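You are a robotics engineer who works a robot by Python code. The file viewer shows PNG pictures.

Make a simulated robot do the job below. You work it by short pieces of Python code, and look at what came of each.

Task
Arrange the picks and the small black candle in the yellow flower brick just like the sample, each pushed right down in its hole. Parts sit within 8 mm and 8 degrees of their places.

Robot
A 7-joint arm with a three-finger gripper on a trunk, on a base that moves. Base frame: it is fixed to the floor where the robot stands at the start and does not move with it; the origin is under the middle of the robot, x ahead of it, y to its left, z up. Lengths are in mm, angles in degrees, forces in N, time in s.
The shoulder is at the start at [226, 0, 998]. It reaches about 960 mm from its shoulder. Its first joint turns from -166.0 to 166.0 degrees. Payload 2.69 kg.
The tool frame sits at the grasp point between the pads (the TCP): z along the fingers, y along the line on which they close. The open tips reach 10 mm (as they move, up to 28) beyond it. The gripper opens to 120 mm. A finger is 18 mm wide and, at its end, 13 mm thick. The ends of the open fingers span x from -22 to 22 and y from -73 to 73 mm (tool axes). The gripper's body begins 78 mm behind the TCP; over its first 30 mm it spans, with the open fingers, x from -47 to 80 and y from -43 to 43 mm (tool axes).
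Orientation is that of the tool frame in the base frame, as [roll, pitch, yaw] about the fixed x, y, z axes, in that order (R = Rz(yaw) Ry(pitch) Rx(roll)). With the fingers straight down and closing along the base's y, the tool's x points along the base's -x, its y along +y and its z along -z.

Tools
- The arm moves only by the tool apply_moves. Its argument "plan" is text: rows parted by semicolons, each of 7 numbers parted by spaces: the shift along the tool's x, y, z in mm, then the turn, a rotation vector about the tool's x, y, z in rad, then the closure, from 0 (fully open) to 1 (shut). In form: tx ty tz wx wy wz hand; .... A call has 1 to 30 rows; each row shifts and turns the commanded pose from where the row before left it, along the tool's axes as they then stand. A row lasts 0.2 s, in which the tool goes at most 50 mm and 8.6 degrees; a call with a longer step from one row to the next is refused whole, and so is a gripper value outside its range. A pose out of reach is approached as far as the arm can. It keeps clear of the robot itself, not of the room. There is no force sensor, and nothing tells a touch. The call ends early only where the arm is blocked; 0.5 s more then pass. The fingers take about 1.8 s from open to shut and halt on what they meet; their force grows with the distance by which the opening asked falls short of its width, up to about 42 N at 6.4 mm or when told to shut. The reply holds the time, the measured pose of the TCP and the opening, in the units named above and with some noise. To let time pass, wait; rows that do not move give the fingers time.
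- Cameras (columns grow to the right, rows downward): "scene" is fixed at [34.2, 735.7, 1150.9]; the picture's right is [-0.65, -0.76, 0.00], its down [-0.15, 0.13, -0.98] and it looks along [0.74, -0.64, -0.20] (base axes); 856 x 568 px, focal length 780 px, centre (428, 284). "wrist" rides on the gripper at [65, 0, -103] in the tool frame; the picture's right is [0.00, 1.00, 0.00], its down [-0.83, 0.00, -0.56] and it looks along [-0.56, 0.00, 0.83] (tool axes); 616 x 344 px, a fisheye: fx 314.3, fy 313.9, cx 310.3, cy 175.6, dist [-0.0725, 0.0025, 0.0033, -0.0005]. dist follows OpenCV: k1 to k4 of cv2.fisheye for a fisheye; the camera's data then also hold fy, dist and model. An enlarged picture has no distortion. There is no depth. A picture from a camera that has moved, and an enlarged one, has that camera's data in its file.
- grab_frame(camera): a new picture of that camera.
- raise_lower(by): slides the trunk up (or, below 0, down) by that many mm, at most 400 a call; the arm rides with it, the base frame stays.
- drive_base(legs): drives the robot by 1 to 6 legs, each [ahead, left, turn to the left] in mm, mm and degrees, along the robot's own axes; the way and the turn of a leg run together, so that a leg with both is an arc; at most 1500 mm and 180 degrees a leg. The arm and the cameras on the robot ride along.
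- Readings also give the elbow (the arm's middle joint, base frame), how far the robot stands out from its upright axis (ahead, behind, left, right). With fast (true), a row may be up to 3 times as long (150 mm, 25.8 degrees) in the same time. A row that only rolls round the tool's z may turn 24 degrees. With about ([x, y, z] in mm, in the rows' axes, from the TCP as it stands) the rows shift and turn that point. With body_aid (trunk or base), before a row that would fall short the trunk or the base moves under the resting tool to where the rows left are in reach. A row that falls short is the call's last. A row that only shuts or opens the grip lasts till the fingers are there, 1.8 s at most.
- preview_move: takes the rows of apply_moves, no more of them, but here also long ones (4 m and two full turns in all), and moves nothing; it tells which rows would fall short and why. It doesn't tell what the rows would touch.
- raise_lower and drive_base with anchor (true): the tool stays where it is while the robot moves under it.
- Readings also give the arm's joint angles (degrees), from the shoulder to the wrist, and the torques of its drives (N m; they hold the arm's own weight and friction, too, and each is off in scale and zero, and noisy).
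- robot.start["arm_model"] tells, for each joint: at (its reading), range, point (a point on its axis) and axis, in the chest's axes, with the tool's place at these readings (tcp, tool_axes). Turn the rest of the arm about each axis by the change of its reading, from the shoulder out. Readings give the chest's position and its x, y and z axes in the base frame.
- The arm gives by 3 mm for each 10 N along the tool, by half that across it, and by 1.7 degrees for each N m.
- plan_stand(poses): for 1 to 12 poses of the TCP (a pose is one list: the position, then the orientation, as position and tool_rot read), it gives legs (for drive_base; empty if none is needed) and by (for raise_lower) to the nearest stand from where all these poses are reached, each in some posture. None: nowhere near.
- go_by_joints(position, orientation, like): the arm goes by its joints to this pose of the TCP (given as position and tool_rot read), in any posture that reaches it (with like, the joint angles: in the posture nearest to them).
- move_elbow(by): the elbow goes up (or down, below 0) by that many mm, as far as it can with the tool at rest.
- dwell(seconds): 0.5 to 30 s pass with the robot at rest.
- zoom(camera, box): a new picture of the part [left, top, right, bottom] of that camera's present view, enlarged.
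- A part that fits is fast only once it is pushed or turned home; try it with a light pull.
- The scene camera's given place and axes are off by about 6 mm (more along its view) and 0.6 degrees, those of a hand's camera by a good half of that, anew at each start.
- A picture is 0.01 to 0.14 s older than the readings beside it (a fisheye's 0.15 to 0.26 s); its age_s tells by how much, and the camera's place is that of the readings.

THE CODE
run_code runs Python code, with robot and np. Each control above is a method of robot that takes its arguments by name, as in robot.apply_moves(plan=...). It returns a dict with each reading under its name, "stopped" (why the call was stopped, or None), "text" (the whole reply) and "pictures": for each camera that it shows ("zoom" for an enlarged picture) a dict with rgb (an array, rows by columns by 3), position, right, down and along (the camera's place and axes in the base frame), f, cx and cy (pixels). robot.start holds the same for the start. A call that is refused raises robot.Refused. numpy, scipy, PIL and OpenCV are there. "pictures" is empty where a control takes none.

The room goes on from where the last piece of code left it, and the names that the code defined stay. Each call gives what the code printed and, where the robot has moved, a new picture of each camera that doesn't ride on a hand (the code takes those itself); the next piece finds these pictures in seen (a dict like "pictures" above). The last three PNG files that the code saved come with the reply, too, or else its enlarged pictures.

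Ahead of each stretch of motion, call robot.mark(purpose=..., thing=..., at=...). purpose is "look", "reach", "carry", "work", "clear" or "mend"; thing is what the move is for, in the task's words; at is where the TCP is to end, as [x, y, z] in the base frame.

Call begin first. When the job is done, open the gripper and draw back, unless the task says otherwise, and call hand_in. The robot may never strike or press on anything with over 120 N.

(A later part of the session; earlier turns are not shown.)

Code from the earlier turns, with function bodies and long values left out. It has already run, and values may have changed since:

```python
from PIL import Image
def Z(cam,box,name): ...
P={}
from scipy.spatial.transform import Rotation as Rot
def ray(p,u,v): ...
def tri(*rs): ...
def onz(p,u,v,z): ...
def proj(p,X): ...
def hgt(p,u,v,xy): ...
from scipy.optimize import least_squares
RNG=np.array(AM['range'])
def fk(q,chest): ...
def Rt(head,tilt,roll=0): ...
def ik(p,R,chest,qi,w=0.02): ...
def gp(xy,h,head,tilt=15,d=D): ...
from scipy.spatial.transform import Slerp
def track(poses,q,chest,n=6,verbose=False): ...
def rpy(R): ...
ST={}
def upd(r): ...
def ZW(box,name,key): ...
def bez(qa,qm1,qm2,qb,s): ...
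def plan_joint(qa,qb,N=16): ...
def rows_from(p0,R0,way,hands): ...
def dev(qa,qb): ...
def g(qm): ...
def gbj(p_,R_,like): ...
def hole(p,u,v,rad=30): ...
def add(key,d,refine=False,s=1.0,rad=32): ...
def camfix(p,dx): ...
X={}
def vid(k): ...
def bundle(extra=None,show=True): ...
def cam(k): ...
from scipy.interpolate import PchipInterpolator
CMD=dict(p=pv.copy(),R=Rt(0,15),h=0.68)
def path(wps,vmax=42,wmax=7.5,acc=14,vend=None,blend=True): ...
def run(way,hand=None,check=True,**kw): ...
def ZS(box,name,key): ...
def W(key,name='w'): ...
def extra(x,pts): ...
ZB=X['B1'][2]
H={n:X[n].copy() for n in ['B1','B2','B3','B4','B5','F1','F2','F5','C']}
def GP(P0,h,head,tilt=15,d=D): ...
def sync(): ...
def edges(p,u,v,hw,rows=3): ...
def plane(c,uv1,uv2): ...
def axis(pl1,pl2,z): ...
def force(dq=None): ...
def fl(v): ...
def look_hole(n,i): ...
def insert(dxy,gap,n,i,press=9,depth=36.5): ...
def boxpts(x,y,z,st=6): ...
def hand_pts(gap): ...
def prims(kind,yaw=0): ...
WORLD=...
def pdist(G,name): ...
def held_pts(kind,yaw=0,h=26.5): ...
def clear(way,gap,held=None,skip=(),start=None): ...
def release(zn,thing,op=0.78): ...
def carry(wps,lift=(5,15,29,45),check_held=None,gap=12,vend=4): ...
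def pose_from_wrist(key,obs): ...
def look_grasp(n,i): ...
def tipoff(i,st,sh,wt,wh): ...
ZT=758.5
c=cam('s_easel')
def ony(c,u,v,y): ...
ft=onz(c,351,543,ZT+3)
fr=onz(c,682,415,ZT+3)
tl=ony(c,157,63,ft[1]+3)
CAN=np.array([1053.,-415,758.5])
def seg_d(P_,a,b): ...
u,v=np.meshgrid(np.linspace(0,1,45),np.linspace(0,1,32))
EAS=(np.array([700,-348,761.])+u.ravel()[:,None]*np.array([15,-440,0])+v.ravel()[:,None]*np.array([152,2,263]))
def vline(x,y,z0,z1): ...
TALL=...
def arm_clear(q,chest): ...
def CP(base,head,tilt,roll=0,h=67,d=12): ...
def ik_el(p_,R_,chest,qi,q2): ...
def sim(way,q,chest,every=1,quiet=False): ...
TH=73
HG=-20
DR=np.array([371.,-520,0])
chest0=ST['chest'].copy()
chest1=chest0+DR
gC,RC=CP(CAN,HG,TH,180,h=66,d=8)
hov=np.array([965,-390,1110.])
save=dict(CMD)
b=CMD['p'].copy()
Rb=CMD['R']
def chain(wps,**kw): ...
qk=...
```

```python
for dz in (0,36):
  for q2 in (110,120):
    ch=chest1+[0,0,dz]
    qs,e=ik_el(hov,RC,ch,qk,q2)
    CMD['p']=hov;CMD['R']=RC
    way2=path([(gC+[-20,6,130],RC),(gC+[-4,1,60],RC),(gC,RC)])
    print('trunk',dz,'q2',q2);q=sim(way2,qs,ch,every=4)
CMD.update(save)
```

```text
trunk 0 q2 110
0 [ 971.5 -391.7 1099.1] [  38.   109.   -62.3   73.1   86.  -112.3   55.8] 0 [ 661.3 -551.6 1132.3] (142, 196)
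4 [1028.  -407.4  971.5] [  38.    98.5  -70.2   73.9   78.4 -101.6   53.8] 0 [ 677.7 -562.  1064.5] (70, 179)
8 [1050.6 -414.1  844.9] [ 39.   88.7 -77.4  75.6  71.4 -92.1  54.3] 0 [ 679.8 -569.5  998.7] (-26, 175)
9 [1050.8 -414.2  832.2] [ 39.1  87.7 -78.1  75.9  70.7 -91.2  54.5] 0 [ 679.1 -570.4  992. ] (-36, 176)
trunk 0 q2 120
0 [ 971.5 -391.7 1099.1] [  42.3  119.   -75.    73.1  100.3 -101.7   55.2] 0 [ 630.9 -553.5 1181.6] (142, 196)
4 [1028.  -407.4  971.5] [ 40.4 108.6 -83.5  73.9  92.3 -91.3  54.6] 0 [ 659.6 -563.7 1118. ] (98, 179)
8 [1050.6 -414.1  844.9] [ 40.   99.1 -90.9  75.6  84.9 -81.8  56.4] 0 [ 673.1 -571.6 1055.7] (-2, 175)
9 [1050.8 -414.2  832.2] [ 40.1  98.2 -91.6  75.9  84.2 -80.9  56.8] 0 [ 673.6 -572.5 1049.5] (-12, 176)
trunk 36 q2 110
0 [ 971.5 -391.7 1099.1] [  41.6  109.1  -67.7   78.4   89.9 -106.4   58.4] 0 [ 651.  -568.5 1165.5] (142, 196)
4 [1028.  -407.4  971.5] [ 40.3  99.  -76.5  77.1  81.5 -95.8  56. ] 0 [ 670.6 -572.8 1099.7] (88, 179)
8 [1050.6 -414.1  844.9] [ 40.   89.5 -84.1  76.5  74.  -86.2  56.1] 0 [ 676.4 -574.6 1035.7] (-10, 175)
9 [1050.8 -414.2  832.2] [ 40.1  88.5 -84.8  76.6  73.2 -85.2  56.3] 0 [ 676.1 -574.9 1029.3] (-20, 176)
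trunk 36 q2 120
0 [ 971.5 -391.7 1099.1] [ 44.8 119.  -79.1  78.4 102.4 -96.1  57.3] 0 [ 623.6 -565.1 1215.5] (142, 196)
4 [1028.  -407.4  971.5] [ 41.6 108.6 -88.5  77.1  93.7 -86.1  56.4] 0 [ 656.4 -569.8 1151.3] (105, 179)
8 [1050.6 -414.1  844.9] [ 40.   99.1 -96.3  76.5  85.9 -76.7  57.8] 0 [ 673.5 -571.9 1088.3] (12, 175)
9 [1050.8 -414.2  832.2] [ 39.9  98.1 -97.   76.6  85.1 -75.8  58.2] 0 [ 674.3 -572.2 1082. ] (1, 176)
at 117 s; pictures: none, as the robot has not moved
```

```python
def hand_clear(way,gap,held=False):
    G0=hand_pts(gap);G0=np.vstack([G0,boxpts((60,95),(-16,16),(-135,-105))])
    if held:
        a=np.linspace(0,2*np.pi,16,endpoint=False);pts=np.array([(27*np.cos(t),27*np.sin(t),z) for t in a for z in (0,30,60,85)])
        p_,R=CP([0,0,0],0,TH,180,h=66,d=8);G0=np.vstack([G0,(pts-p_)@R])
    from scipy.spatial import cKDTree
    tE=cKDTree(EAS);out=[]
    for p_,R in way:
        G=G0@R.T+p_
        out.append((tE.query(G)[0].min(),1102-G[:,0].max(),min(pdist(G,n) for n in WORLD if n!='f3'),np.min(np.hypot(G[:,0]-975,np.maximum(0,-178-G[:,1]))*0+np.where((G[:,0]>880)&(G[:,2]<1110),-170-G[:,1],999))))
    o=np.array(out);return 'easel %.0f@%d wall %.0f@%d picks %.0f@%d sample %.0f@%d'%tuple(x for j in range(4) for x in (o[:,j].min(),o[:,j].argmin()))
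WORLD['F1']=('pine',0)
print('up',hand_clear(chain([(b+[-45,4,5],Rb)]) if False else [],70) if False else '')
CMD['p']=b;CMD['R']=Rb
way1=chain([(b+[-45,4,5],Rb),([520,75,930],Rt(-8,25,45)),([535,105,1040],Rt(-14,48,110)),(hov-DR,RC)])
print('way1',clear(way1,40,start=(b,Rb)))
for DRt in ([371,-520,0],[371,-580,0],[340,-560,0]):
    ch=chest0+DRt
    q,e=ik_el(gC+[-10,3,70],RC,ch,qk,122);print(DRt,'raised',q,fk(q,ch)[2][3])
    CMD['p']=gC+[-10,3,70];CMD['R']=RC
    w=path([(gC,RC)]);q=sim(w,q,ch,every=9);print(hand_clear(w,72))
    CMD['p']=gC
    pC,RP=CP(H['C']+[0,0,10],8,TH,180,h=66,d=8)
    w=path([(gC+[-6,2,45],RC),([980,-345,950],RC),([860,-265,975],Rt(-10,TH,180)),([680,-285,1000],Rt(0,TH,180)),([575,-225,1015],Rt(8,TH,180)),([572,-115,1005],RP),(pC+[-8,0,40],RP),(pC,RP)])
    q=sim(w+[(pC-[0,0,45],RP)],q,ch,every=4);print(hand_clear(w+[(pC-[0,0,45],RP)],54,True))
CMD.update(save)
```

```text
up 
way1 {'F2': (13.0, 0), 'F1': (10.2, 0)}
[371, -520, 0] raised [  36.9  121.7 -113.2   75.7  113.5  -67.8   52.3] [ 648.4 -532.3 1176.6]
0 [1042.6 -411.7  889.9] [  36.7  120.8 -113.9   75.9  112.7  -66.8   52.7] 0 [ 651.3 -533.1 1171.3] (69, 175)
3 [1050.8 -414.2  832.2] [  35.2  116.2 -117.3   75.9  109.1  -62.4   54.6] 0 [ 665.9 -534.8 1143.8] (24, 176)
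easel 66@3 wall 7@3 picks 298@0 sample 145@2
0 [1050. -414.  846.] [  35.5  117.2 -116.5   75.7  110.   -63.5   54. ] 0 [ 663.  -534.3 1149.9] (35, 175)
4 [ 980.6 -345.6  949.7] [ 40.9 124.  -99.4  87.8 109.2 -75.8  64.8] 0 [ 628.9 -541.1 1195.9] (56, 127)
8 [ 843.6 -265.5  977.7] [ 49.  124.  -79.2 112.  108.8 -81.8  75.8] 0 [ 597.6 -569.6 1206.1] (54, 113)
12 [ 679.5 -285.  1000.1] [ 66.9 120.3 -52.7 136.  119.9 -87.   80. ] 0 [ 521.9 -634.7 1199.3] (168, 71)
16 [ 573.3 -185.8 1013.6] [ 42.2 124.  -45.4 138.3 127.1 -91.7 101.5] 0 [ 606.  -542.2 1221.1] (265, 86)
20 [595.9 -87.2 928.9] [ 16.6 121.7 -72.3 133.8 108.7 -86.3 112.9] 0 [ 676.  -423.9 1197.4] (194, 34)
23 [603.2 -87.2 847. ] [ 12.8 117.7 -85.9 138.1  96.4 -80.  118.6] 0 [ 695.7 -406.1 1168.8] (160, 22)
easel 28@4 wall 11@0 picks 17@23 sample 49@7
[371, -580, 0] raised [  30.9  121.7 -113.5   75.4  112.6  -69.2   57.9] [ 663.9 -563.4 1176.5]
0 [1042.6 -411.7  889.9] [  30.7  120.8 -114.2   75.6  111.9  -68.2   58.4] 0 [ 666.8 -564.  1171.2] (69, 175)
3 [1050.8 -414.2  832.2] [  29.4  116.2 -117.5   75.7  108.3  -63.8   60.2] 0 [ 681.1 -564.8 1143.7] (26, 176)
easel 66@3 wall 7@3 picks 298@0 sample 145@2
0 [1050. -414.  846.] [  29.7  117.2 -116.7   75.4  109.2  -64.9   59.6] 0 [ 678.2 -564.5 1149.9] (36, 175)
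4 [ 980.6 -345.6  949.7] [  33.2  124.  -100.8   85.7  108.9  -77.3   69.8] 0 [ 650.  -566.2 1195.2] (56, 127)
8 [ 843.6 -265.5  977.7] [ 38.5 124.  -81.8 108.1 107.9 -83.7  81.5] 0 [ 631.3 -586.5 1204.8] (54, 113)
12 [ 679.5 -285.  1000.1] [ 53.  123.  -57.1 132.4 118.2 -87.9  89.2] 0 [ 577.1 -644.9 1211.4] (168, 71)
16 [ 573.3 -185.8 1013.6] [ 25.2 124.  -54.5 131.8 121.5 -94.8 108.9] 0 [ 650.1 -526.  1217.6] (229, 86)
20 [595.9 -87.2 928.9] [  4.5 120.2 -78.2 124.7 105.7 -88.8 114.4] 0 [ 687.6 -419.7 1186.5] (178, 34)
23 [603.2 -87.2 847. ] [  2.  115.3 -89.4 128.7  95.2 -82.9 119.1] 0 [ 704.6 -405.8 1153.3] (143, 22)
easel 28@4 wall 11@0 picks 17@23 sample 49@7
[340, -560, 0] raised [  26.4  121.6 -121.1   66.   118.8  -67.7   50.2] [ 643.9 -523.4 1172.2]
0 [1042.6 -411.7  889.9] [  26.2  120.6 -121.7   66.2  118.2  -66.7   50.6] 0 [ 646.7 -524.  1166.9] (67, 175)
3 [1050.8 -414.2  832.2] [  25.1  116.  -124.4   66.1  115.3  -62.2   52.2] 0 [ 660.4 -524.7 1139.2] (22, 176)
easel 66@3 wall 7@3 picks 298@0 sample 145@2
0 [1050. -414.  846.] [  25.3  117.  -123.8   65.9  116.   -63.4   51.6] 0 [ 657.7 -524.4 1145.3] (33, 175)
4 [ 980.6 -345.6  949.7] [  30.9  124.  -105.6   78.6  111.3  -75.8   63.7] 0 [ 625.3 -536.5 1192.8] (56, 127)
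8 [ 843.6 -265.5  977.7] [ 39.3 124.  -84.4 104.  107.8 -82.3  75.9] 0 [ 598.9 -570.4 1203.5] (54, 113)
12 [ 679.5 -285.  1000.1] [ 56.7 122.8 -59.8 129.9 116.5 -86.3  82.4] 0 [ 533.4 -638.  1209.3] (168, 71)
16 [ 573.3 -185.8 1013.6] [ 33.2 124.  -54.4 131.9 120.9 -92.6 101.3] 0 [ 603.1 -542.9 1217.6] (266, 86)
20 [595.9 -87.2 928.9] [ 10.8 120.5 -77.9 125.4 105.4 -87.  109.1] 0 [ 654.8 -433.7 1188.2] (204, 34)
23 [603.2 -87.2 847. ] [  8.1 115.6 -89.3 129.3  94.7 -81.1 113.9] 0 [ 673.3 -420.5 1155.5] (169, 22)
easel 28@4 wall 11@0 picks 17@23 sample 49@7
at 117 s; pictures: none, as the robot has not moved
```

```python
DR=np.array([360.,-560,0])
b,Rb=release(836.2,'pine pick')
robot.mark(purpose='reach',thing='small black candle',at=fl(gC))
way1=chain([(b+[-45,4,5],Rb),([520,80,930],Rt(-8,25,45)),([535,125,1040],Rt(-14,48,110)),(hov-DR,RC)])
n=len(way1);hs=[0.78]*5+list(np.linspace(0.78,0.40,n-5));print(n,clear(way1,30))
r=run(way1,hs)
W('w44');ZS([450,180,720,470],'a','s_done')
```

```text
t 118.3 p [585.5  53.5 835.4] err [ 1.1  2.8 -0.8] rot err [-0.14, -0.19, 0.11] gap 26.0 
 q [  86.5   35.8  -89.2  128.3   -1.8  -49.5 -142.5] elbow [56.7, -59.9, 704.7] tq [-1.36, 8.75, 6.65, 9.1, -0.76, 1.42, 0.02]
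29 {'F2': (17.9, 0), 'F1': (5.1, 0)}
t 124.6 p [ 607.6  172.5 1110.1] err [2.6 2.5 0.1] rot err [-0.11, 0.25, 0.24] gap 71.7 
 q [  31.9  111.4  -64.    68.6   86.2 -112.9   57.5] elbow [305.0, 2.7, 1145.7] tq [-0.56, 19.53, 8.79, -1.19, -0.52, 0.22, 0.06]
at 125 s; pictures: scene, w.png, a.png
```

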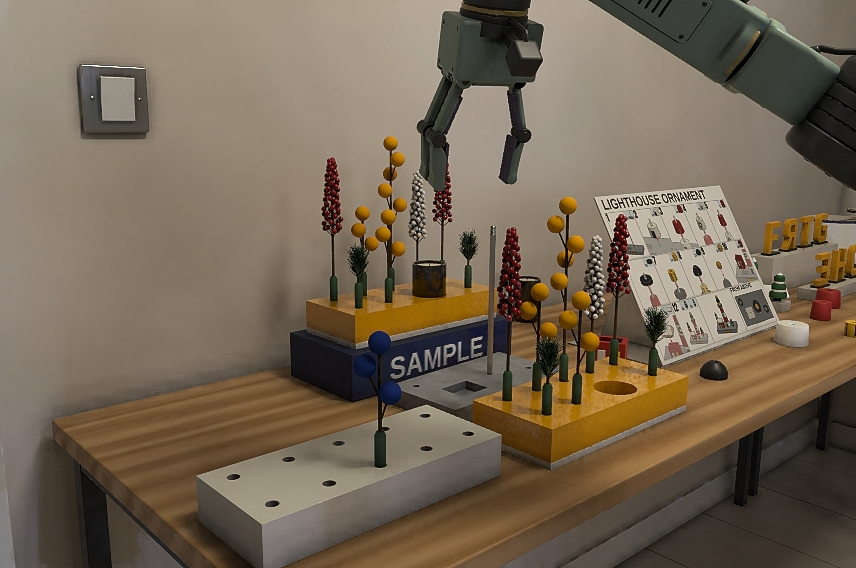

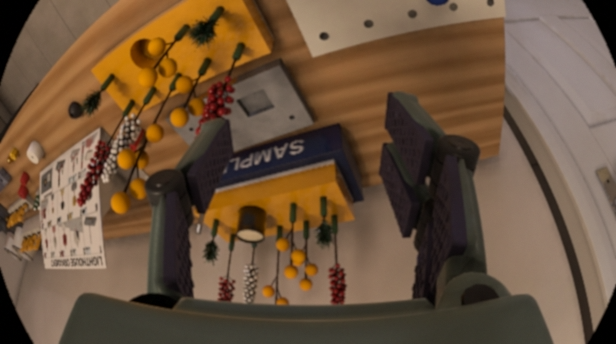

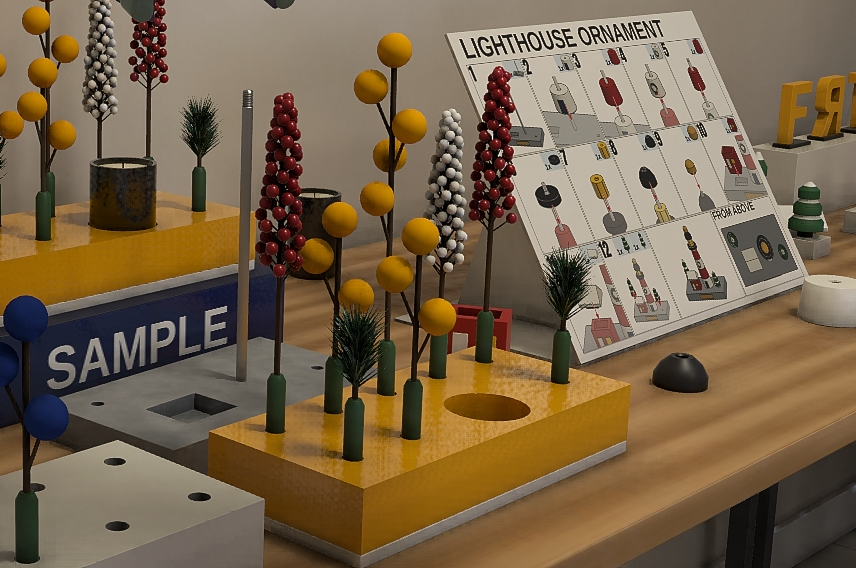

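```python
ZW([190,190,370,320],'a','w44_a')
print('corner',tri(ray(cam('s_easel'),157,63),ray(cam('w44'),105,268)))
c=cam('w1');print('legs',onz(c,58,113,0),onz(c,69,124,0),onz(c,443,101,0),'floor top',onz(c,310,2,0),onz(c,60,20,0))
ZW([60,180,170,290],'b','w44_b')
```

```text
corner (array([ 844.2, -344. , 1024.7]), [2.0, 2.0])
legs [  485.8 -1541.6     0. ] [  563.2 -1465.3     0. ] [524.8 424.7   0. ] floor top [ 138.4 -147.4    0. ] [  -22.7 -1384.9     0. ]
at 125 s; pictures: a.png, b.png
```

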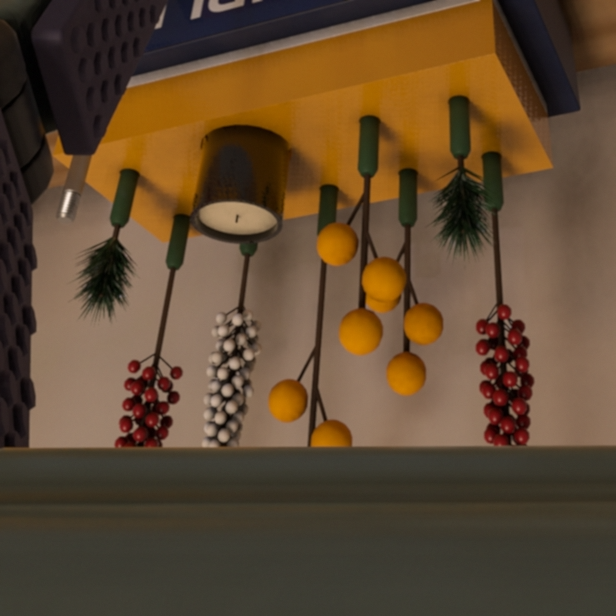

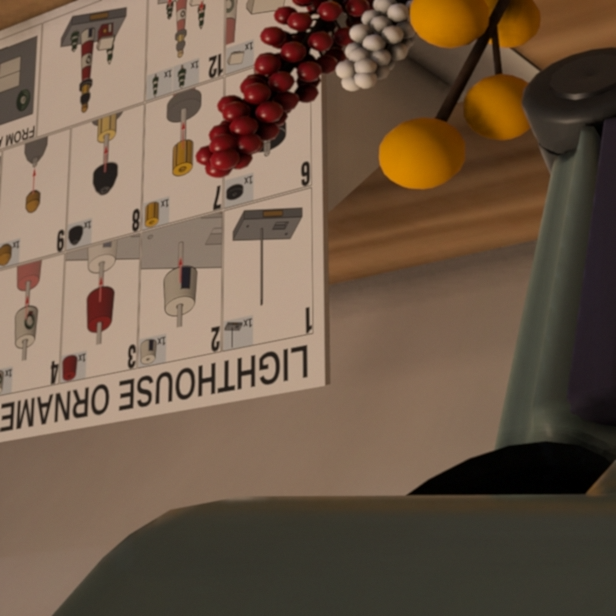

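```python
p_before=ST['p'].copy();ch_before=ST['chest'].copy()
r=upd(robot.drive_base(legs=[[360,-560,0]]));print(r['text'])
CMD['p']=CMD['p']+ST['chest']-ch_before
print('cmd',CMD['p'],'meas',ST['p'])
W('w45');ZW([220,60,420,260],'a','w45_a')
```

```text
clock: 129.2
position: [975.7, -369.3, 1110.4]
tool_rot: [-179.9, 16.8, 161.1]
finger_gap: 71.7
joint angles: [32.0, 111.5, -64.0, 68.7, 86.3, -112.8, 57.4]
joint torques: [-0.95, 20.93, 8.62, -0.85, -0.37, 0.38, 0.06]
elbow: [673.7, -540.4, 1145.0]
trunk travel left (down, up): [-575.0, 38.0]
robot x, y, heading: [151.2, -402.4, 0.8]
stands out: [868.0, 306.0, 306.0, 306.0]
chest position: [275.3, -401.2, 997.2]
chest axes: [[0.9999, 0.0123, -0.0004], [-0.0123, 0.9999, 0.0007], [0.0004, -0.0007, 1.0]]
cmd [ 973.  -381.2 1109.4] meas [ 975.7 -369.3 1110.4]
at 129 s; pictures: scene, w.png, a.png
```

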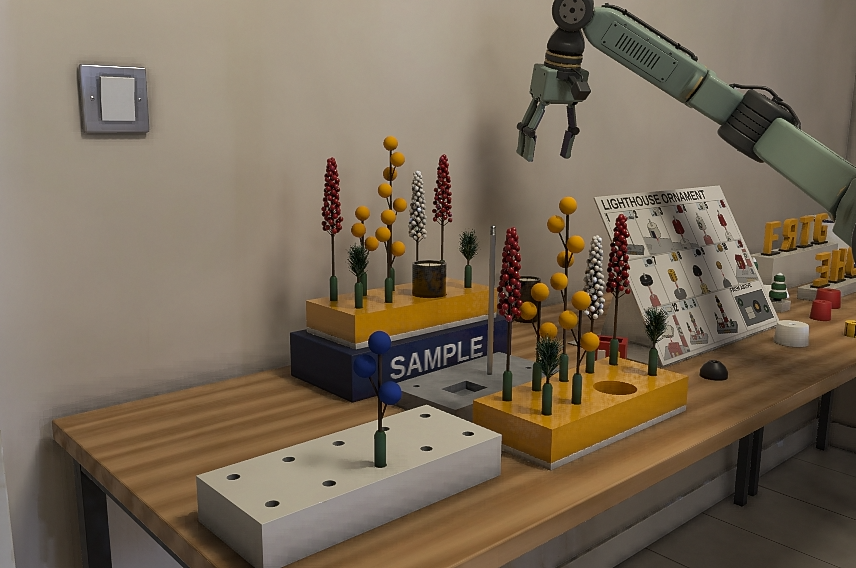

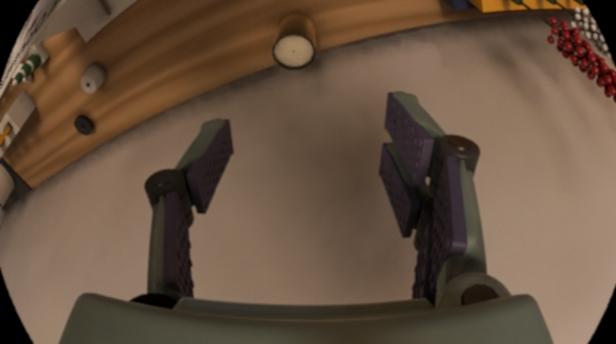

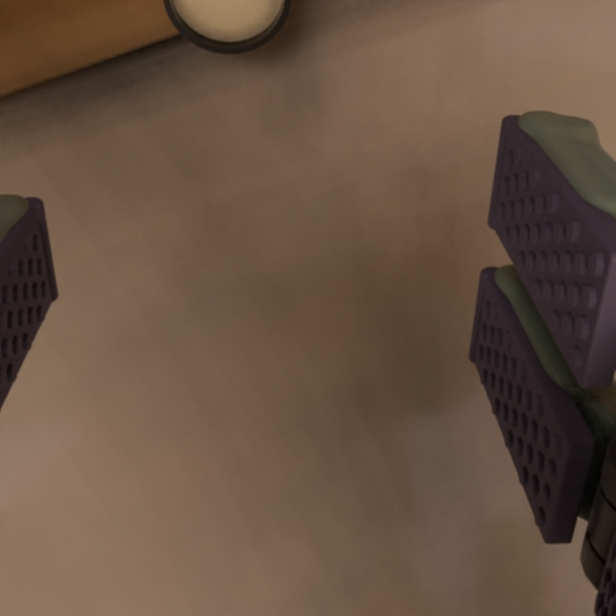

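```python
dyaw=np.arctan2(0.0123,0.9999)
Rz=Rot.from_euler('z',dyaw).as_matrix()
CMD['p']=ST['chest']+Rz@(hov-DR-ch_before);CMD['R']=Rz@RC
print('cmd',CMD['p'],'meas',ST['p'],np.degrees(Rot.from_matrix(ST['R']@CMD['R'].T).as_rotvec()).round(2).tolist())
ZW([235,0,355,100],'a','w45_b');ZS([490,55,640,175],'b','s_g45')
print('switch',tri(ray(cam('s_full'),113.5,99),ray(cam('w2'),480.5,94)))
Image.fromarray(P['w2']['rgb'][60:130,450:520]).resize((700,700),Image.BICUBIC).save('c.png')
```

```text
cmd [ 972.7 -372.6 1109.4] meas [ 975.7 -369.3 1110.4] [-0.02, 0.22, 0.37]
switch (array([1112.1,  349. , 1171. ]), [0.1, 0.1])
at 129 s; pictures: a.png, b.png, c.png
```

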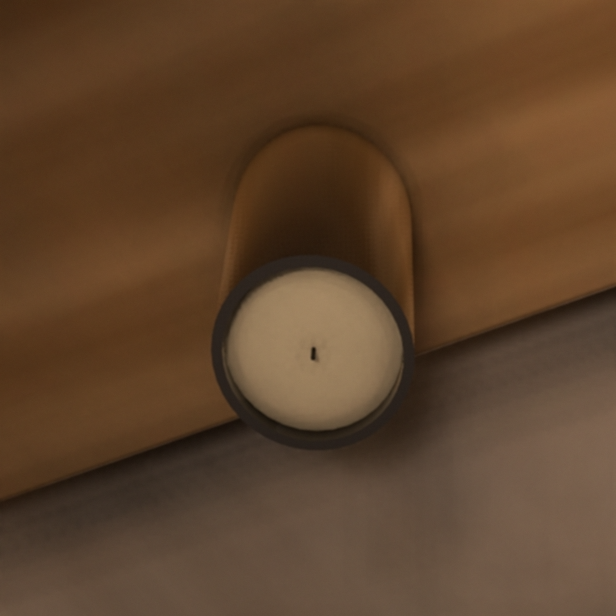

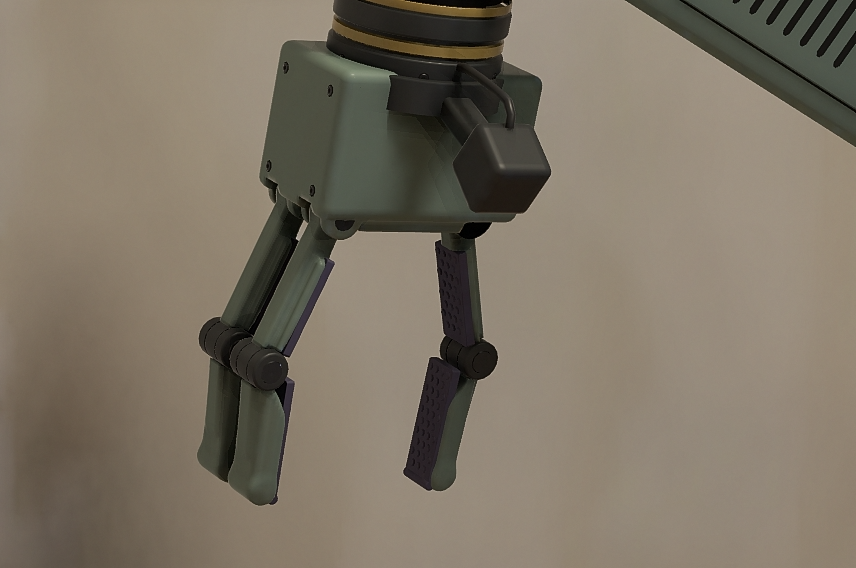

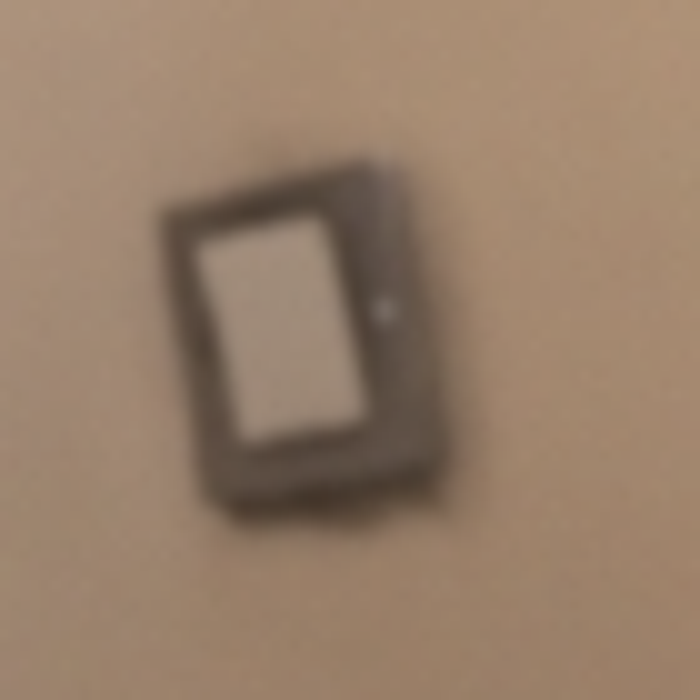

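```python
c=cam('w45_b');t=onz(c,312.5,352,843.6);print('candle',t,'dia',np.linalg.norm(onz(c,211,352,843.6)-onz(c,414,352,843.6)),'edge',onz(c,0,502,ZT),onz(c,615,287,ZT))
print(tri(ray(c,312.5,352),ray(cam('s_candle'),408.5,166)))
cs=cam('s_g45')
for nm,loc,uv in (('kU',[22.9,49.3,-22],(271,368)),('kT',[10,-49.3,-22],(484,360))):
    Xk=ST['p']+ST['R']@np.array(loc);print(nm,proj(cs,Xk),uv,hgt(cs,*uv,Xk),Xk)
CAN=np.r_[t[:2],ZT]
gC,RC=CP(CAN,HG,TH,180,h=66,d=8)
mid=gC+[-10,3,75]
w=path([(gC+[-30,12,170],RC),(mid,RC)],vend=10)
q=sim(w,ST['q'],ST['chest'],every=2);print(hand_clear(w,72))
```

```text
candle [1054.2 -419.3  843.6] dia 53.83612281999061 edge [1109.  -565.8  758.5] [1105.7 -339.8  758.5]
(array([1055.3, -418.9,  842.9]), [1.0, 1.0])
kU [268.3 378.2] (271, 368) (np.float64(1128.5), -0.9, 0.368) [ 964.9 -313.5 1124.8]
kT [479.8 367.9] (484, 360) (np.float64(1131.6), -1.5, 0.381) [ 944.6 -410.7 1128.7]
0 [ 979.4 -377.6 1098.4] [  31.9  110.4  -64.5   69.4   85.8 -111.7   57.6] 0 [ 673.8 -549.9 1137.1] (146, 182)
2 [1008.7 -398.5 1039.9] [  33.5  105.3  -67.8   70.3   82.4 -106.7   55.9] 0 [ 680.  -563.5 1105. ] (119, 179)
4 [1031.8 -411.6  964.5] [  34.9   99.   -71.8   72.4   78.5 -100.8   55.6] 0 [ 684.7 -576.  1064.5] (65, 182)
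6 [1040.7 -415.3  916.9] [ 35.6  95.2 -74.3  73.8  76.1 -97.3  56. ] 0 [ 685.9 -581.7 1039.4] (29, 181)
7 [1042.  -415.5  907.2] [ 35.7  94.4 -74.8  74.1  75.5 -96.6  56.2] 0 [ 686.  -582.6 1034.2] (22, 181)
easel 58@5 wall 16@7 picks 277@0 sample 144@0
at 129 s; pictures: none, as the robot has not moved
```

```python
robot.mark(purpose='reach',thing='small black candle',at=fl(gC))
mid=gC+[-12,4,95]
w=path([(gC+[-32,14,180],RC),(mid,RC)],vend=10)
r=run(w)
print(arm_clear(ST['q'],ST['chest']))
if r:
    r=upd(robot.move_elbow(by=140));print(r['text'])
    print(arm_clear(ST['q'],ST['chest']))
    W('w46');ZW([220,40,420,240],'a','w46_a')
```

```text
t 131.3 p [1040.7 -411.1  928.1] err [0.7 3.4 0.9] rot err [-0.11, 0.25, 0.64] gap 71.7 
 q [ 35.6  95.6 -73.2  72.7  75.9 -98.5  54.8] elbow [687.0, -574.8, 1045.5] tq [-1.17, 22.88, 10.04, 1.21, -0.32, 0.34, 0.1]
(37, 187)
clock: 132.8
position: [1042.0, -410.6, 928.1]
tool_rot: [-179.8, 16.8, 160.7]
finger_gap: 71.7
joint angles: [34.4, 122.6, -111.6, 72.7, 114.2, -71.6, 52.6]
joint torques: [0.09, 21.15, 8.17, -5.77, -0.43, 0.27, 0.05]
elbow: [650.1, -542.0, 1181.7]
trunk travel left (down, up): [-575.0, 38.0]
robot x, y, heading: [151.0, -402.2, 0.8]
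stands out: [935.0, 306.0, 306.0, 306.0]
chest position: [274.6, -399.1, 997.9]
chest axes: [[0.9999, 0.0123, -0.0001], [-0.0123, 0.9999, 0.0001], [0.0001, -0.0001, 1.0]]
(97, 187)
at 133 s; pictures: scene, w.png, a.png
```

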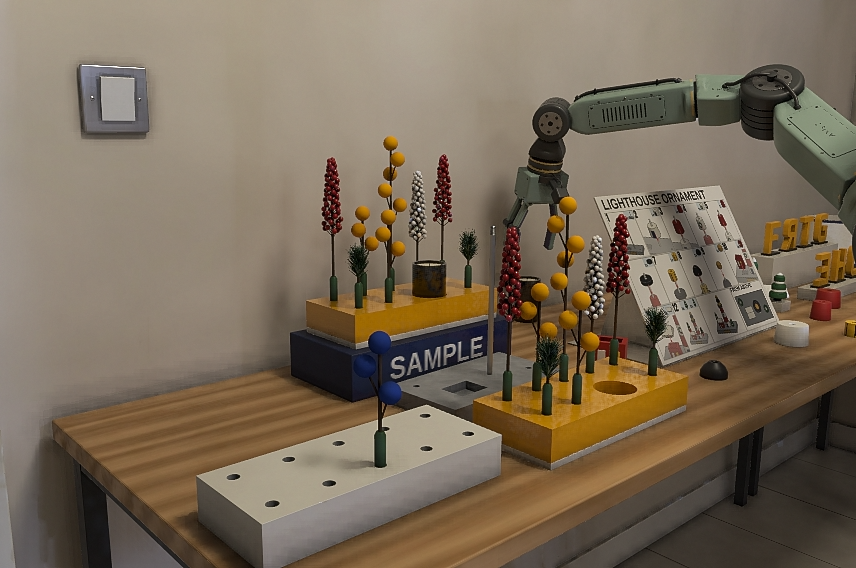

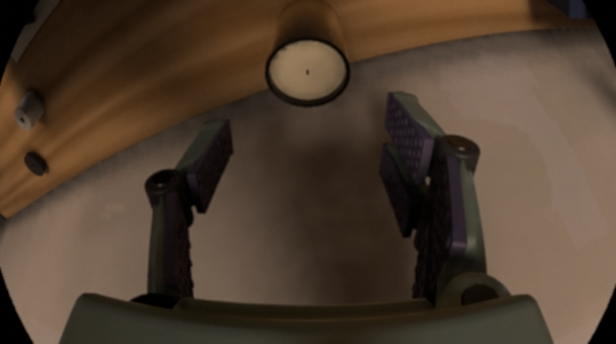

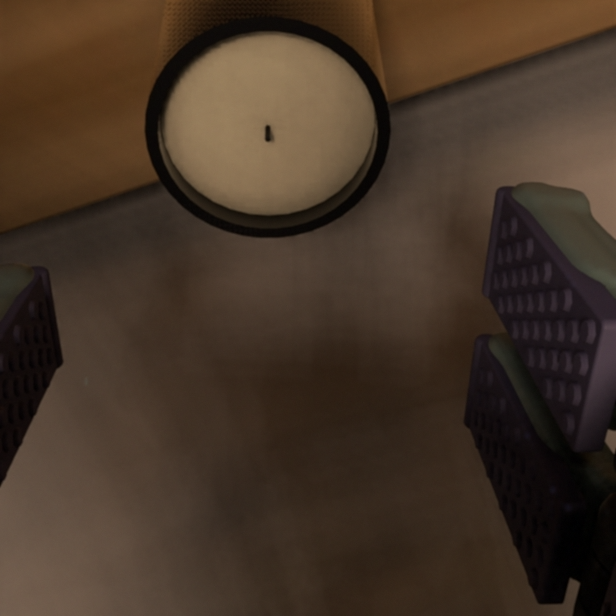

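```python
c=cam('w46_a');rim=[onz(c,*uv,843.6) for uv in ((145,128),(391,128),(268,16),(268,238))]
t=np.array([*(((rim[2]+rim[3])/2)[:2]),843.6]);print(rim,t,np.linalg.norm(rim[2]-rim[3]),np.linalg.norm(rim[0]-rim[1]))
CMD['p']=CMD['p']+[1.5,3.5,0.9];CMD['R']=Rot.from_rotvec(np.radians([-0.1,0.25,0.55])).as_matrix()@CMD['R']
CAN=np.r_[(t[:2]*2+CAN[:2])/3,ZT]
gC,RC=CP(CAN,HG,TH,180,h=66.5,d=8);gC=gC+RC[:,1]*1.0
w=path([(gC+[-3,1,50],RC),(gC,RC)],vmax=28,vend=5)
q=sim(w,ST['q'],ST['chest'],every=9);print(hand_clear(w,72))
r=run(w)
print(arm_clear(ST['q'],ST['chest']))
W('w47');ZW([180,40,440,300],'a','w47_a');ZS([480,170,680,340],'b','s_g47')
```

```text
[array([1043. , -438.6,  843.6]), array([1061.1, -388. ,  843.6]), array([1029.3, -405. ,  843.6]), array([1080. , -423.5,  843.6])] [1054.6 -414.3  843.6] 53.95659716986968 53.80073116847651
0 [1044.1 -411.7  916.6] [  33.2  121.5 -112.3   72.5  113.4  -70.8   53. ] 0 [ 654.9 -543.6 1174.9] (88, 177)
5 [1052.6 -414.2  832.7] [  32.   115.5 -116.9   74.3  108.4  -63.9   56.7] 0 [ 672.5 -548.1 1138.7] (24, 175)
easel 63@0 wall 5@5 picks 302@0 sample 146@4
t 134.4 p [1051.1 -416.1  831.2] err [-1.5 -1.9 -1.5] rot err [-0.08, 0.35, 0.04] gap 71.7 
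 q [  36.3  107.3 -104.2   74.8   96.   -72.5   58.7] elbow [678.4, -571.1, 1098.8] tq [-0.89, 22.2, 9.51, -3.25, -0.32, 0.42, 0.07]
(7, 184)
at 134 s; pictures: scene, w.png, a.png, b.png
```

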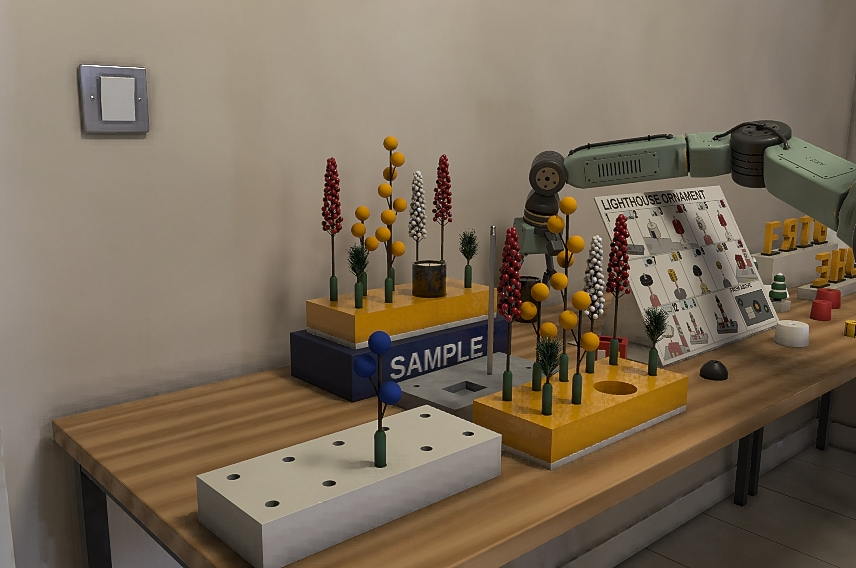

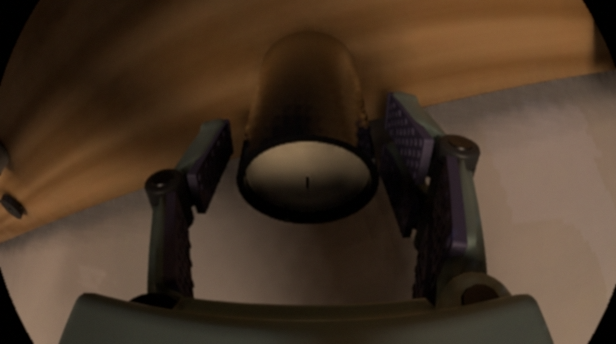

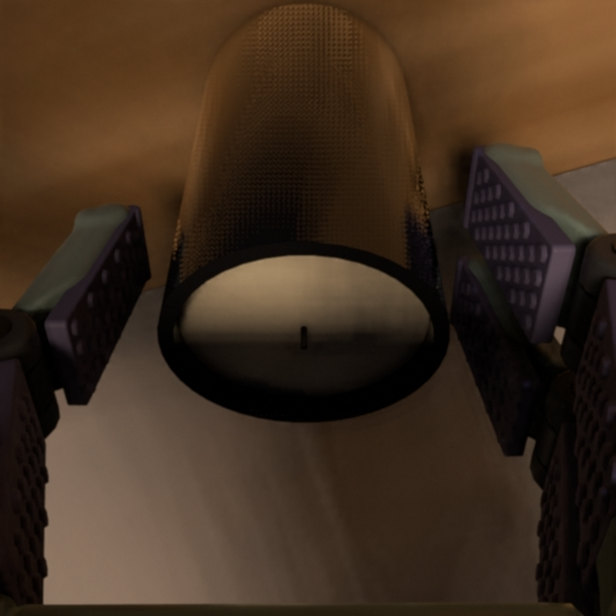

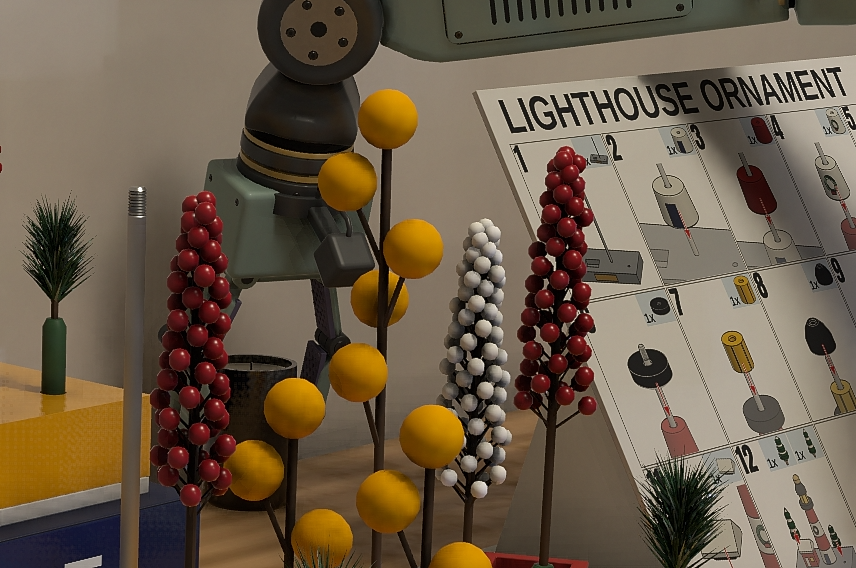

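```python
def circfit(c,uvs,r=27.0,x0=None):
    def f(x):
        return [np.hypot(*(onz(c,*uv,x[2])[:2]-x[:2]))-r for uv in uvs]
    s=least_squares(f,x0);return s.x,s.fun
c=cam('w47_a');cc,res=circfit(c,[(158,335),(451,335),(304,241),(304,422)],x0=[1054,-415,843.6]);print(cc,res,'tool',ST['R'].T@(cc-ST['p']))
print('easel corner now',hgt(cam('s_g47'),473,91,tl),tl)
r=run([(CMD['p'],RC)],0.61)
ZW([180,40,440,300],'a','w48_a')
```

```text
[1055.3 -417.1  841.8] [ 0.1  0.1 -0.1 -0.1] tool [-7.2  0.5 -8.9]
easel corner now (np.float64(1023.0), 1.8, 0.505) [ 848.8 -347.3 1023.1]
t 135.8 p [1050.5 -414.7  832.3] err [-2.1 -0.5 -0.4] rot err [0.03, 0.09, -0.2] gap 53.8 
 q [  36.3  107.3 -104.1   74.8   96.   -72.4   59.1] elbow [678.4, -571.1, 1098.8] tq [-0.62, 22.54, 9.06, -3.09, -0.37, 0.23, 0.12]
at 136 s; pictures: scene, a.png
```

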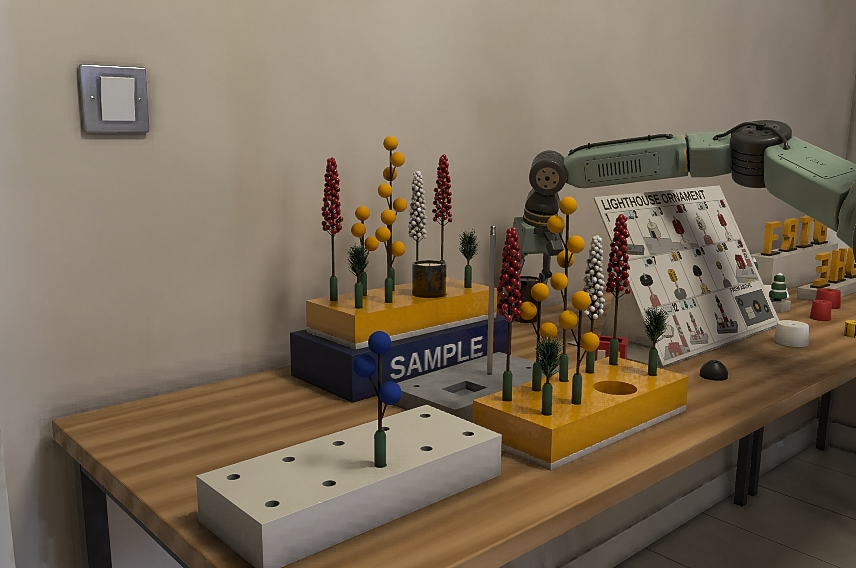

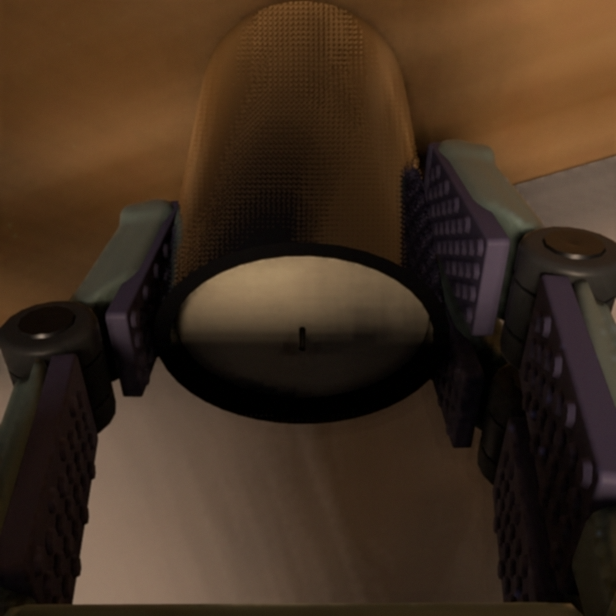

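```python
top_t=np.array([-7.2,0.5,-8.9])
HP=8
RP=Rt(HP,TH,180)
pC=H['C']+[0,0,85+11]-RP@top_t
wps=[(CMD['p']+[-4,1,60],RC),([1005,-350,965],RC),([890,-272,990],Rt(-12,TH,180)),([690,-288,1005],Rt(0,TH,180)),([578,-225,1015],Rt(6,TH,180)),([574,-112,1008],RP),(pC+[-10,0,45],RP),(pC,RP)]
w=path(wps,vmax=38,acc=12,vend=4)
print(len(w),pC,hand_clear(w+[(pC-[0,0,46],RP)],54,True))
q=sim(w,ST['q'],ST['chest'],every=4)
print(robot.preview_move(plan=rows_from(CMD['p'],CMD['R'],w+[(pC-[0,0,55],RP)],0.61))['text'])
```

```text
27 [601.3 -88.  893.7] easel 24@10 wall 8@0 picks 16@27 sample 50@8
0 [1052.4 -414.2  844.5] [  35.3  108.  -103.4   74.    96.7  -73.4   58.2] 0 [ 675.6 -570.3 1102.3] (17, 175)
4 [1018.  -366.4  954.9] [ 34.5 117.5 -96.8  76.4 103.4 -82.   61.4] 0 [ 659.  -552.2 1160.9] (92, 138)
8 [ 907.3 -274.6  987.9] [ 37.8 124.  -87.1  96.6 107.8 -83.7  73.6] 0 [ 630.9 -553.6 1201.3] (51, 106)
12 [ 758.3 -283.6 1000.3] [ 54.8 123.4 -66.3 122.8 113.4 -85.8  79.5] 0 [ 569.5 -619.6 1208.5] (105, 81)
16 [ 613.3 -263.2 1011.9] [ 58.7 124.  -45.4 138.5 126.8 -88.   90. ] 0 [ 543.8 -629.  1220.3] (234, 86)
20 [ 574.2 -128.6 1010.6] [ 19.4 124.  -58.8 128.5 118.9 -95.3 110. ] 0 [ 656.3 -466.4 1215. ] (221, 82)
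24 [597.9 -88.  909.6] [ 10.4 120.  -78.  130.5 104.7 -85.9 114.4] 0 [ 683.6 -421.1 1185. ] (180, 31)
26 [601.3 -88.  893.7] [ 10.1 119.2 -80.5 131.3 102.5 -84.6 115. ] 0 [ 687.2 -419.3 1179.1] (173, 26)
every row is in reach
at 136 s; pictures: scene
```

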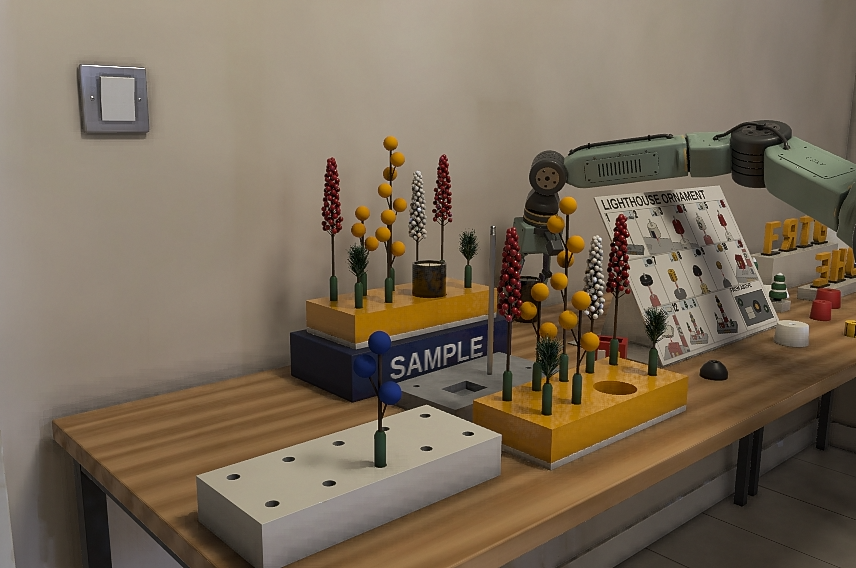

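```python
wps=[(CMD['p']+[-4,1,60],RC),([1008,-350,968],RC),([895,-262,995],Rt(-12,TH,180)),([690,-280,1008],Rt(0,TH,180)),([575,-225,1015],Rt(6,TH,180)),([572,-112,1008],RP),(pC+[-12,0,45],RP),(pC,RP)]
w=path(wps,vmax=38,acc=12,vend=4)
print(len(w),hand_clear(w,54,True))
robot.mark(purpose='carry',thing='small black candle',at=fl(pC-[0,0,46]))
r=run(w)
print(arm_clear(ST['q'],ST['chest']))
W('w49');ZW([180,0,440,260],'a','w49_a');ZS([560,310,680,410],'b','s_h49')
```

```text
27 easel 32@10 wall 8@0 picks 16@26 sample 41@8
t 141.7 p [602.9 -84.6 894.9] err [1.6 3.4 1.2] rot err [-0.22, 0.17, -0.36] gap 53.8 
 q [  8.5 110.4 -77.3 130.8  98.6 -93.5 116.7] elbow [714.6, -408.3, 1128.5] tq [0.01, 13.28, 9.47, -3.58, -0.53, -0.33, 0.07]
(124, 22)
at 142 s; pictures: scene, w.png, a.png, b.png
```

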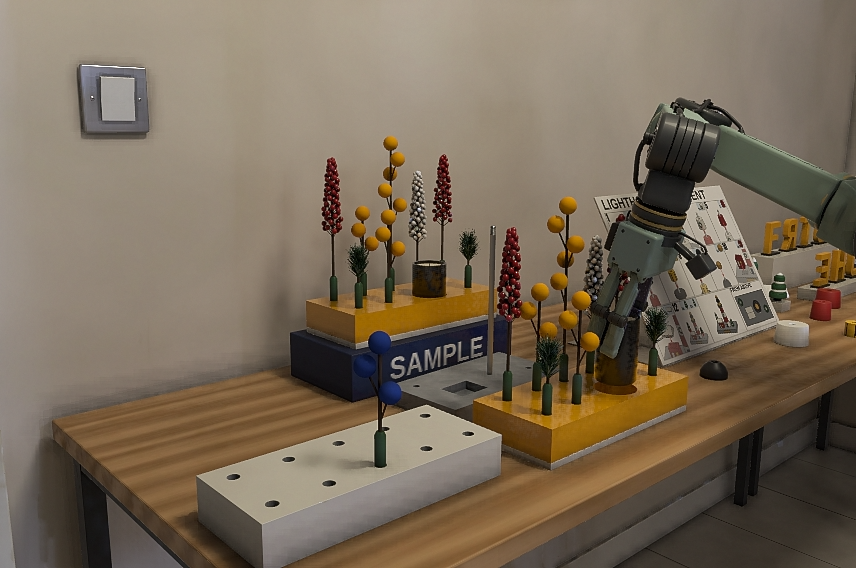

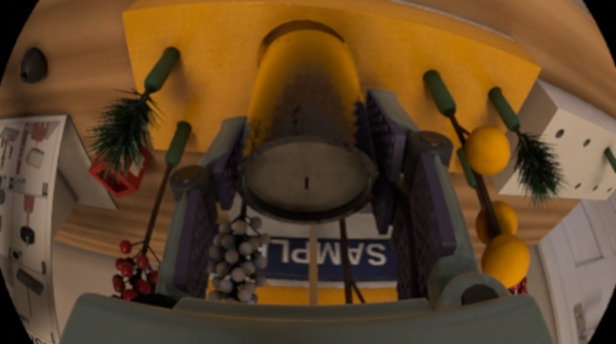

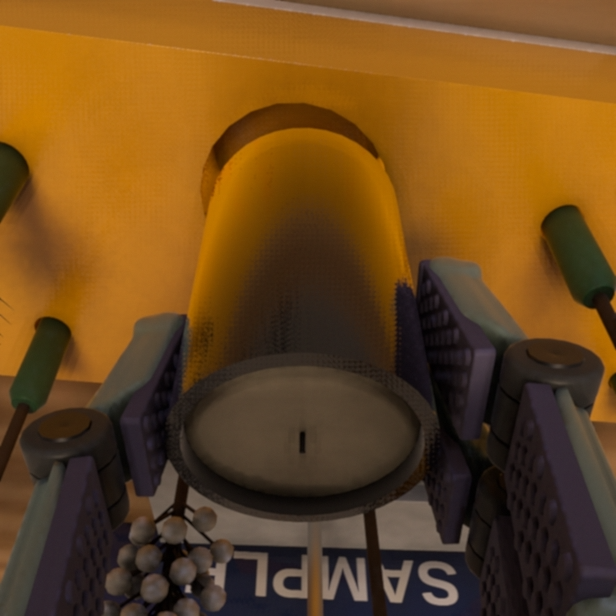

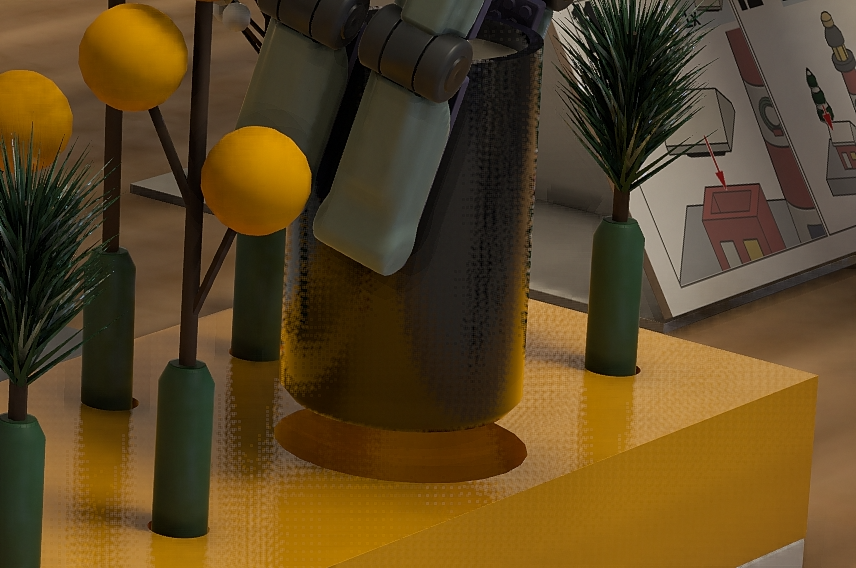

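```python
ZW([245,5,365,125],'a','w49_b');ZS([585,362,650,405],'b','s_h49b')
c=cam('w49_a');cc,res=circfit(c,[(166,436),(440,440),(303,353),(303,522)],x0=[605,-86,904]);print(cc,res,'tool',ST['R'].T@(cc-ST['p']))
```

```text
[606.6 -85.2 905.1] [ 0.  0. -0. -0.] tool [-6.4 -1.1 -8.7]
at 142 s; pictures: a.png, b.png
```

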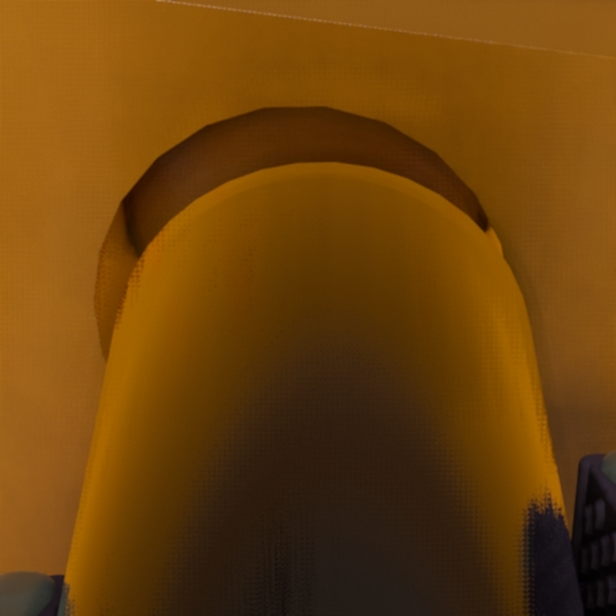

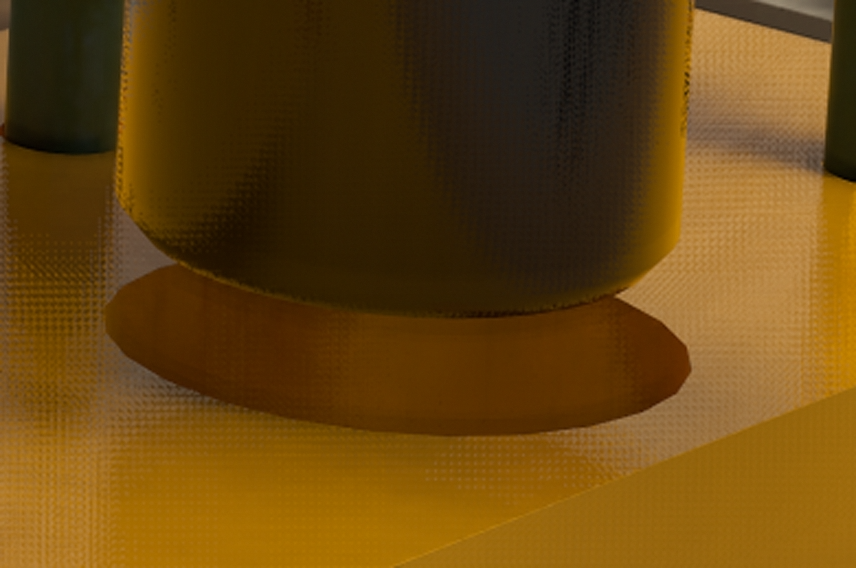

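```python
cw,cs=cam('w49_b'),cam('s_h49b')
def circ2(c,uvs,z):
    Q=np.array([onz(c,*uv,z)[:2] for uv in uvs]);s=least_squares(lambda x:np.linalg.norm(Q-x[:2],axis=1)-x[2],[605,-86,28]);return s.x,s.fun.round(2).tolist()
hw=circ2(cw,[(99,255),(94,305),(106,357),(123,202),(158,157),(206,126),(265,108),(327,107),(388,123),(441,156),(480,205)],ZB);print('hole wrist',hw)
hs=circ2(cs,[(105,318),(691,368),(440,436),(178,264),(620,298),(250,410),(620,419)],ZB);print('hole scene',hs)
cu=[(142,253),(175,215),(225,182),(275,166),(325,161),(380,170),(435,193),(485,229),(515,280)]
for z in (819,821,823):print(z,'foot wrist',circ2(cw,cu,z))
for z in (819,821,823):print(z,'foot scene',circ2(cs,[(115,195),(681,237)]+[(440,318-21)],z))
# lateral place from the side outlines
for c,l,r_ in ((cs,(116,180),(682,220)),(cw,(92,440),(556,460)),(cw,(112,345),(536,355))):
    o,a=ray(c,*l);_,b_=ray(c,*r_);m=a+b_;print('centre ray at z820/840',o+m*(820-o[2])/m[2],o+m*(840-o[2])/m[2])
print(hgt(cs,399,200,hs[0]))
```

```text
hole wrist (array([607. , -88.2,  28.3]), [0.11, 0.17, -0.13, -0.17, 0.05, -0.04, -0.07, -0.04, 0.09, 0.14, -0.12])
hole scene (array([605.7, -87.1,  28.2]), [-0.09, -0.15, 0.03, -0.11, 0.27, 0.23, -0.17])
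819 foot wrist (array([608.3, -85.3,  27.9]), [-0.01, 0.01, 0.04, -0.01, 0.04, -0.11, -0.11, 0.28, -0.13])
821 foot wrist (array([607.1, -85.4,  27.5]), [-0.01, 0.01, 0.04, -0.01, 0.04, -0.11, -0.11, 0.28, -0.12])
823 foot wrist (array([605.9, -85.5,  27.2]), [-0.01, 0.01, 0.04, -0.01, 0.04, -0.1, -0.11, 0.28, -0.12])
819 foot scene (array([611.4, -94. ,  27.4]), [0.0, 0.0, -0.0])
821 foot scene (array([607.9, -88.9,  27.2]), [0.0, -0.0, -0.0])
823 foot scene (array([604.3, -83.8,  27. ]), [0.0, 0.0, 0.0])
centre ray at z820/840 [611.  -93.5 820. ] [575.3 -42.1 840. ]
centre ray at z820/840 [618.8 -83.6 820. ] [605.3 -85.2 840. ]
centre ray at z820/840 [603.8 -85.5 820. ] [592.3 -86.9 840. ]
(np.float64(822.6), 0.5, 0.098)
at 142 s; pictures: none, as the robot has not moved
```

```python
b=CMD['p']+[1.8,-1.4,0]
r=run([(b+[0,0,-4],RP),(b+[0,0,-7.5],RP)])
ZW([245,5,365,125],'a','w50_b');ZS([585,362,650,405],'b','s_h50b')
```

```text
t 142.6 p [604.4 -88.2 884.9] err [ 1.3  1.2 -1.3] rot err [-0.22, 0.17, -0.36] gap 53.8 
 q [  8.9 109.8 -78.3 131.4  97.4 -93.  116.9] elbow [711.9, -411.3, 1127.8] tq [0.04, 12.79, 9.62, -3.45, -0.67, -0.21, 0.09]
at 143 s; pictures: scene, a.png, b.png
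```

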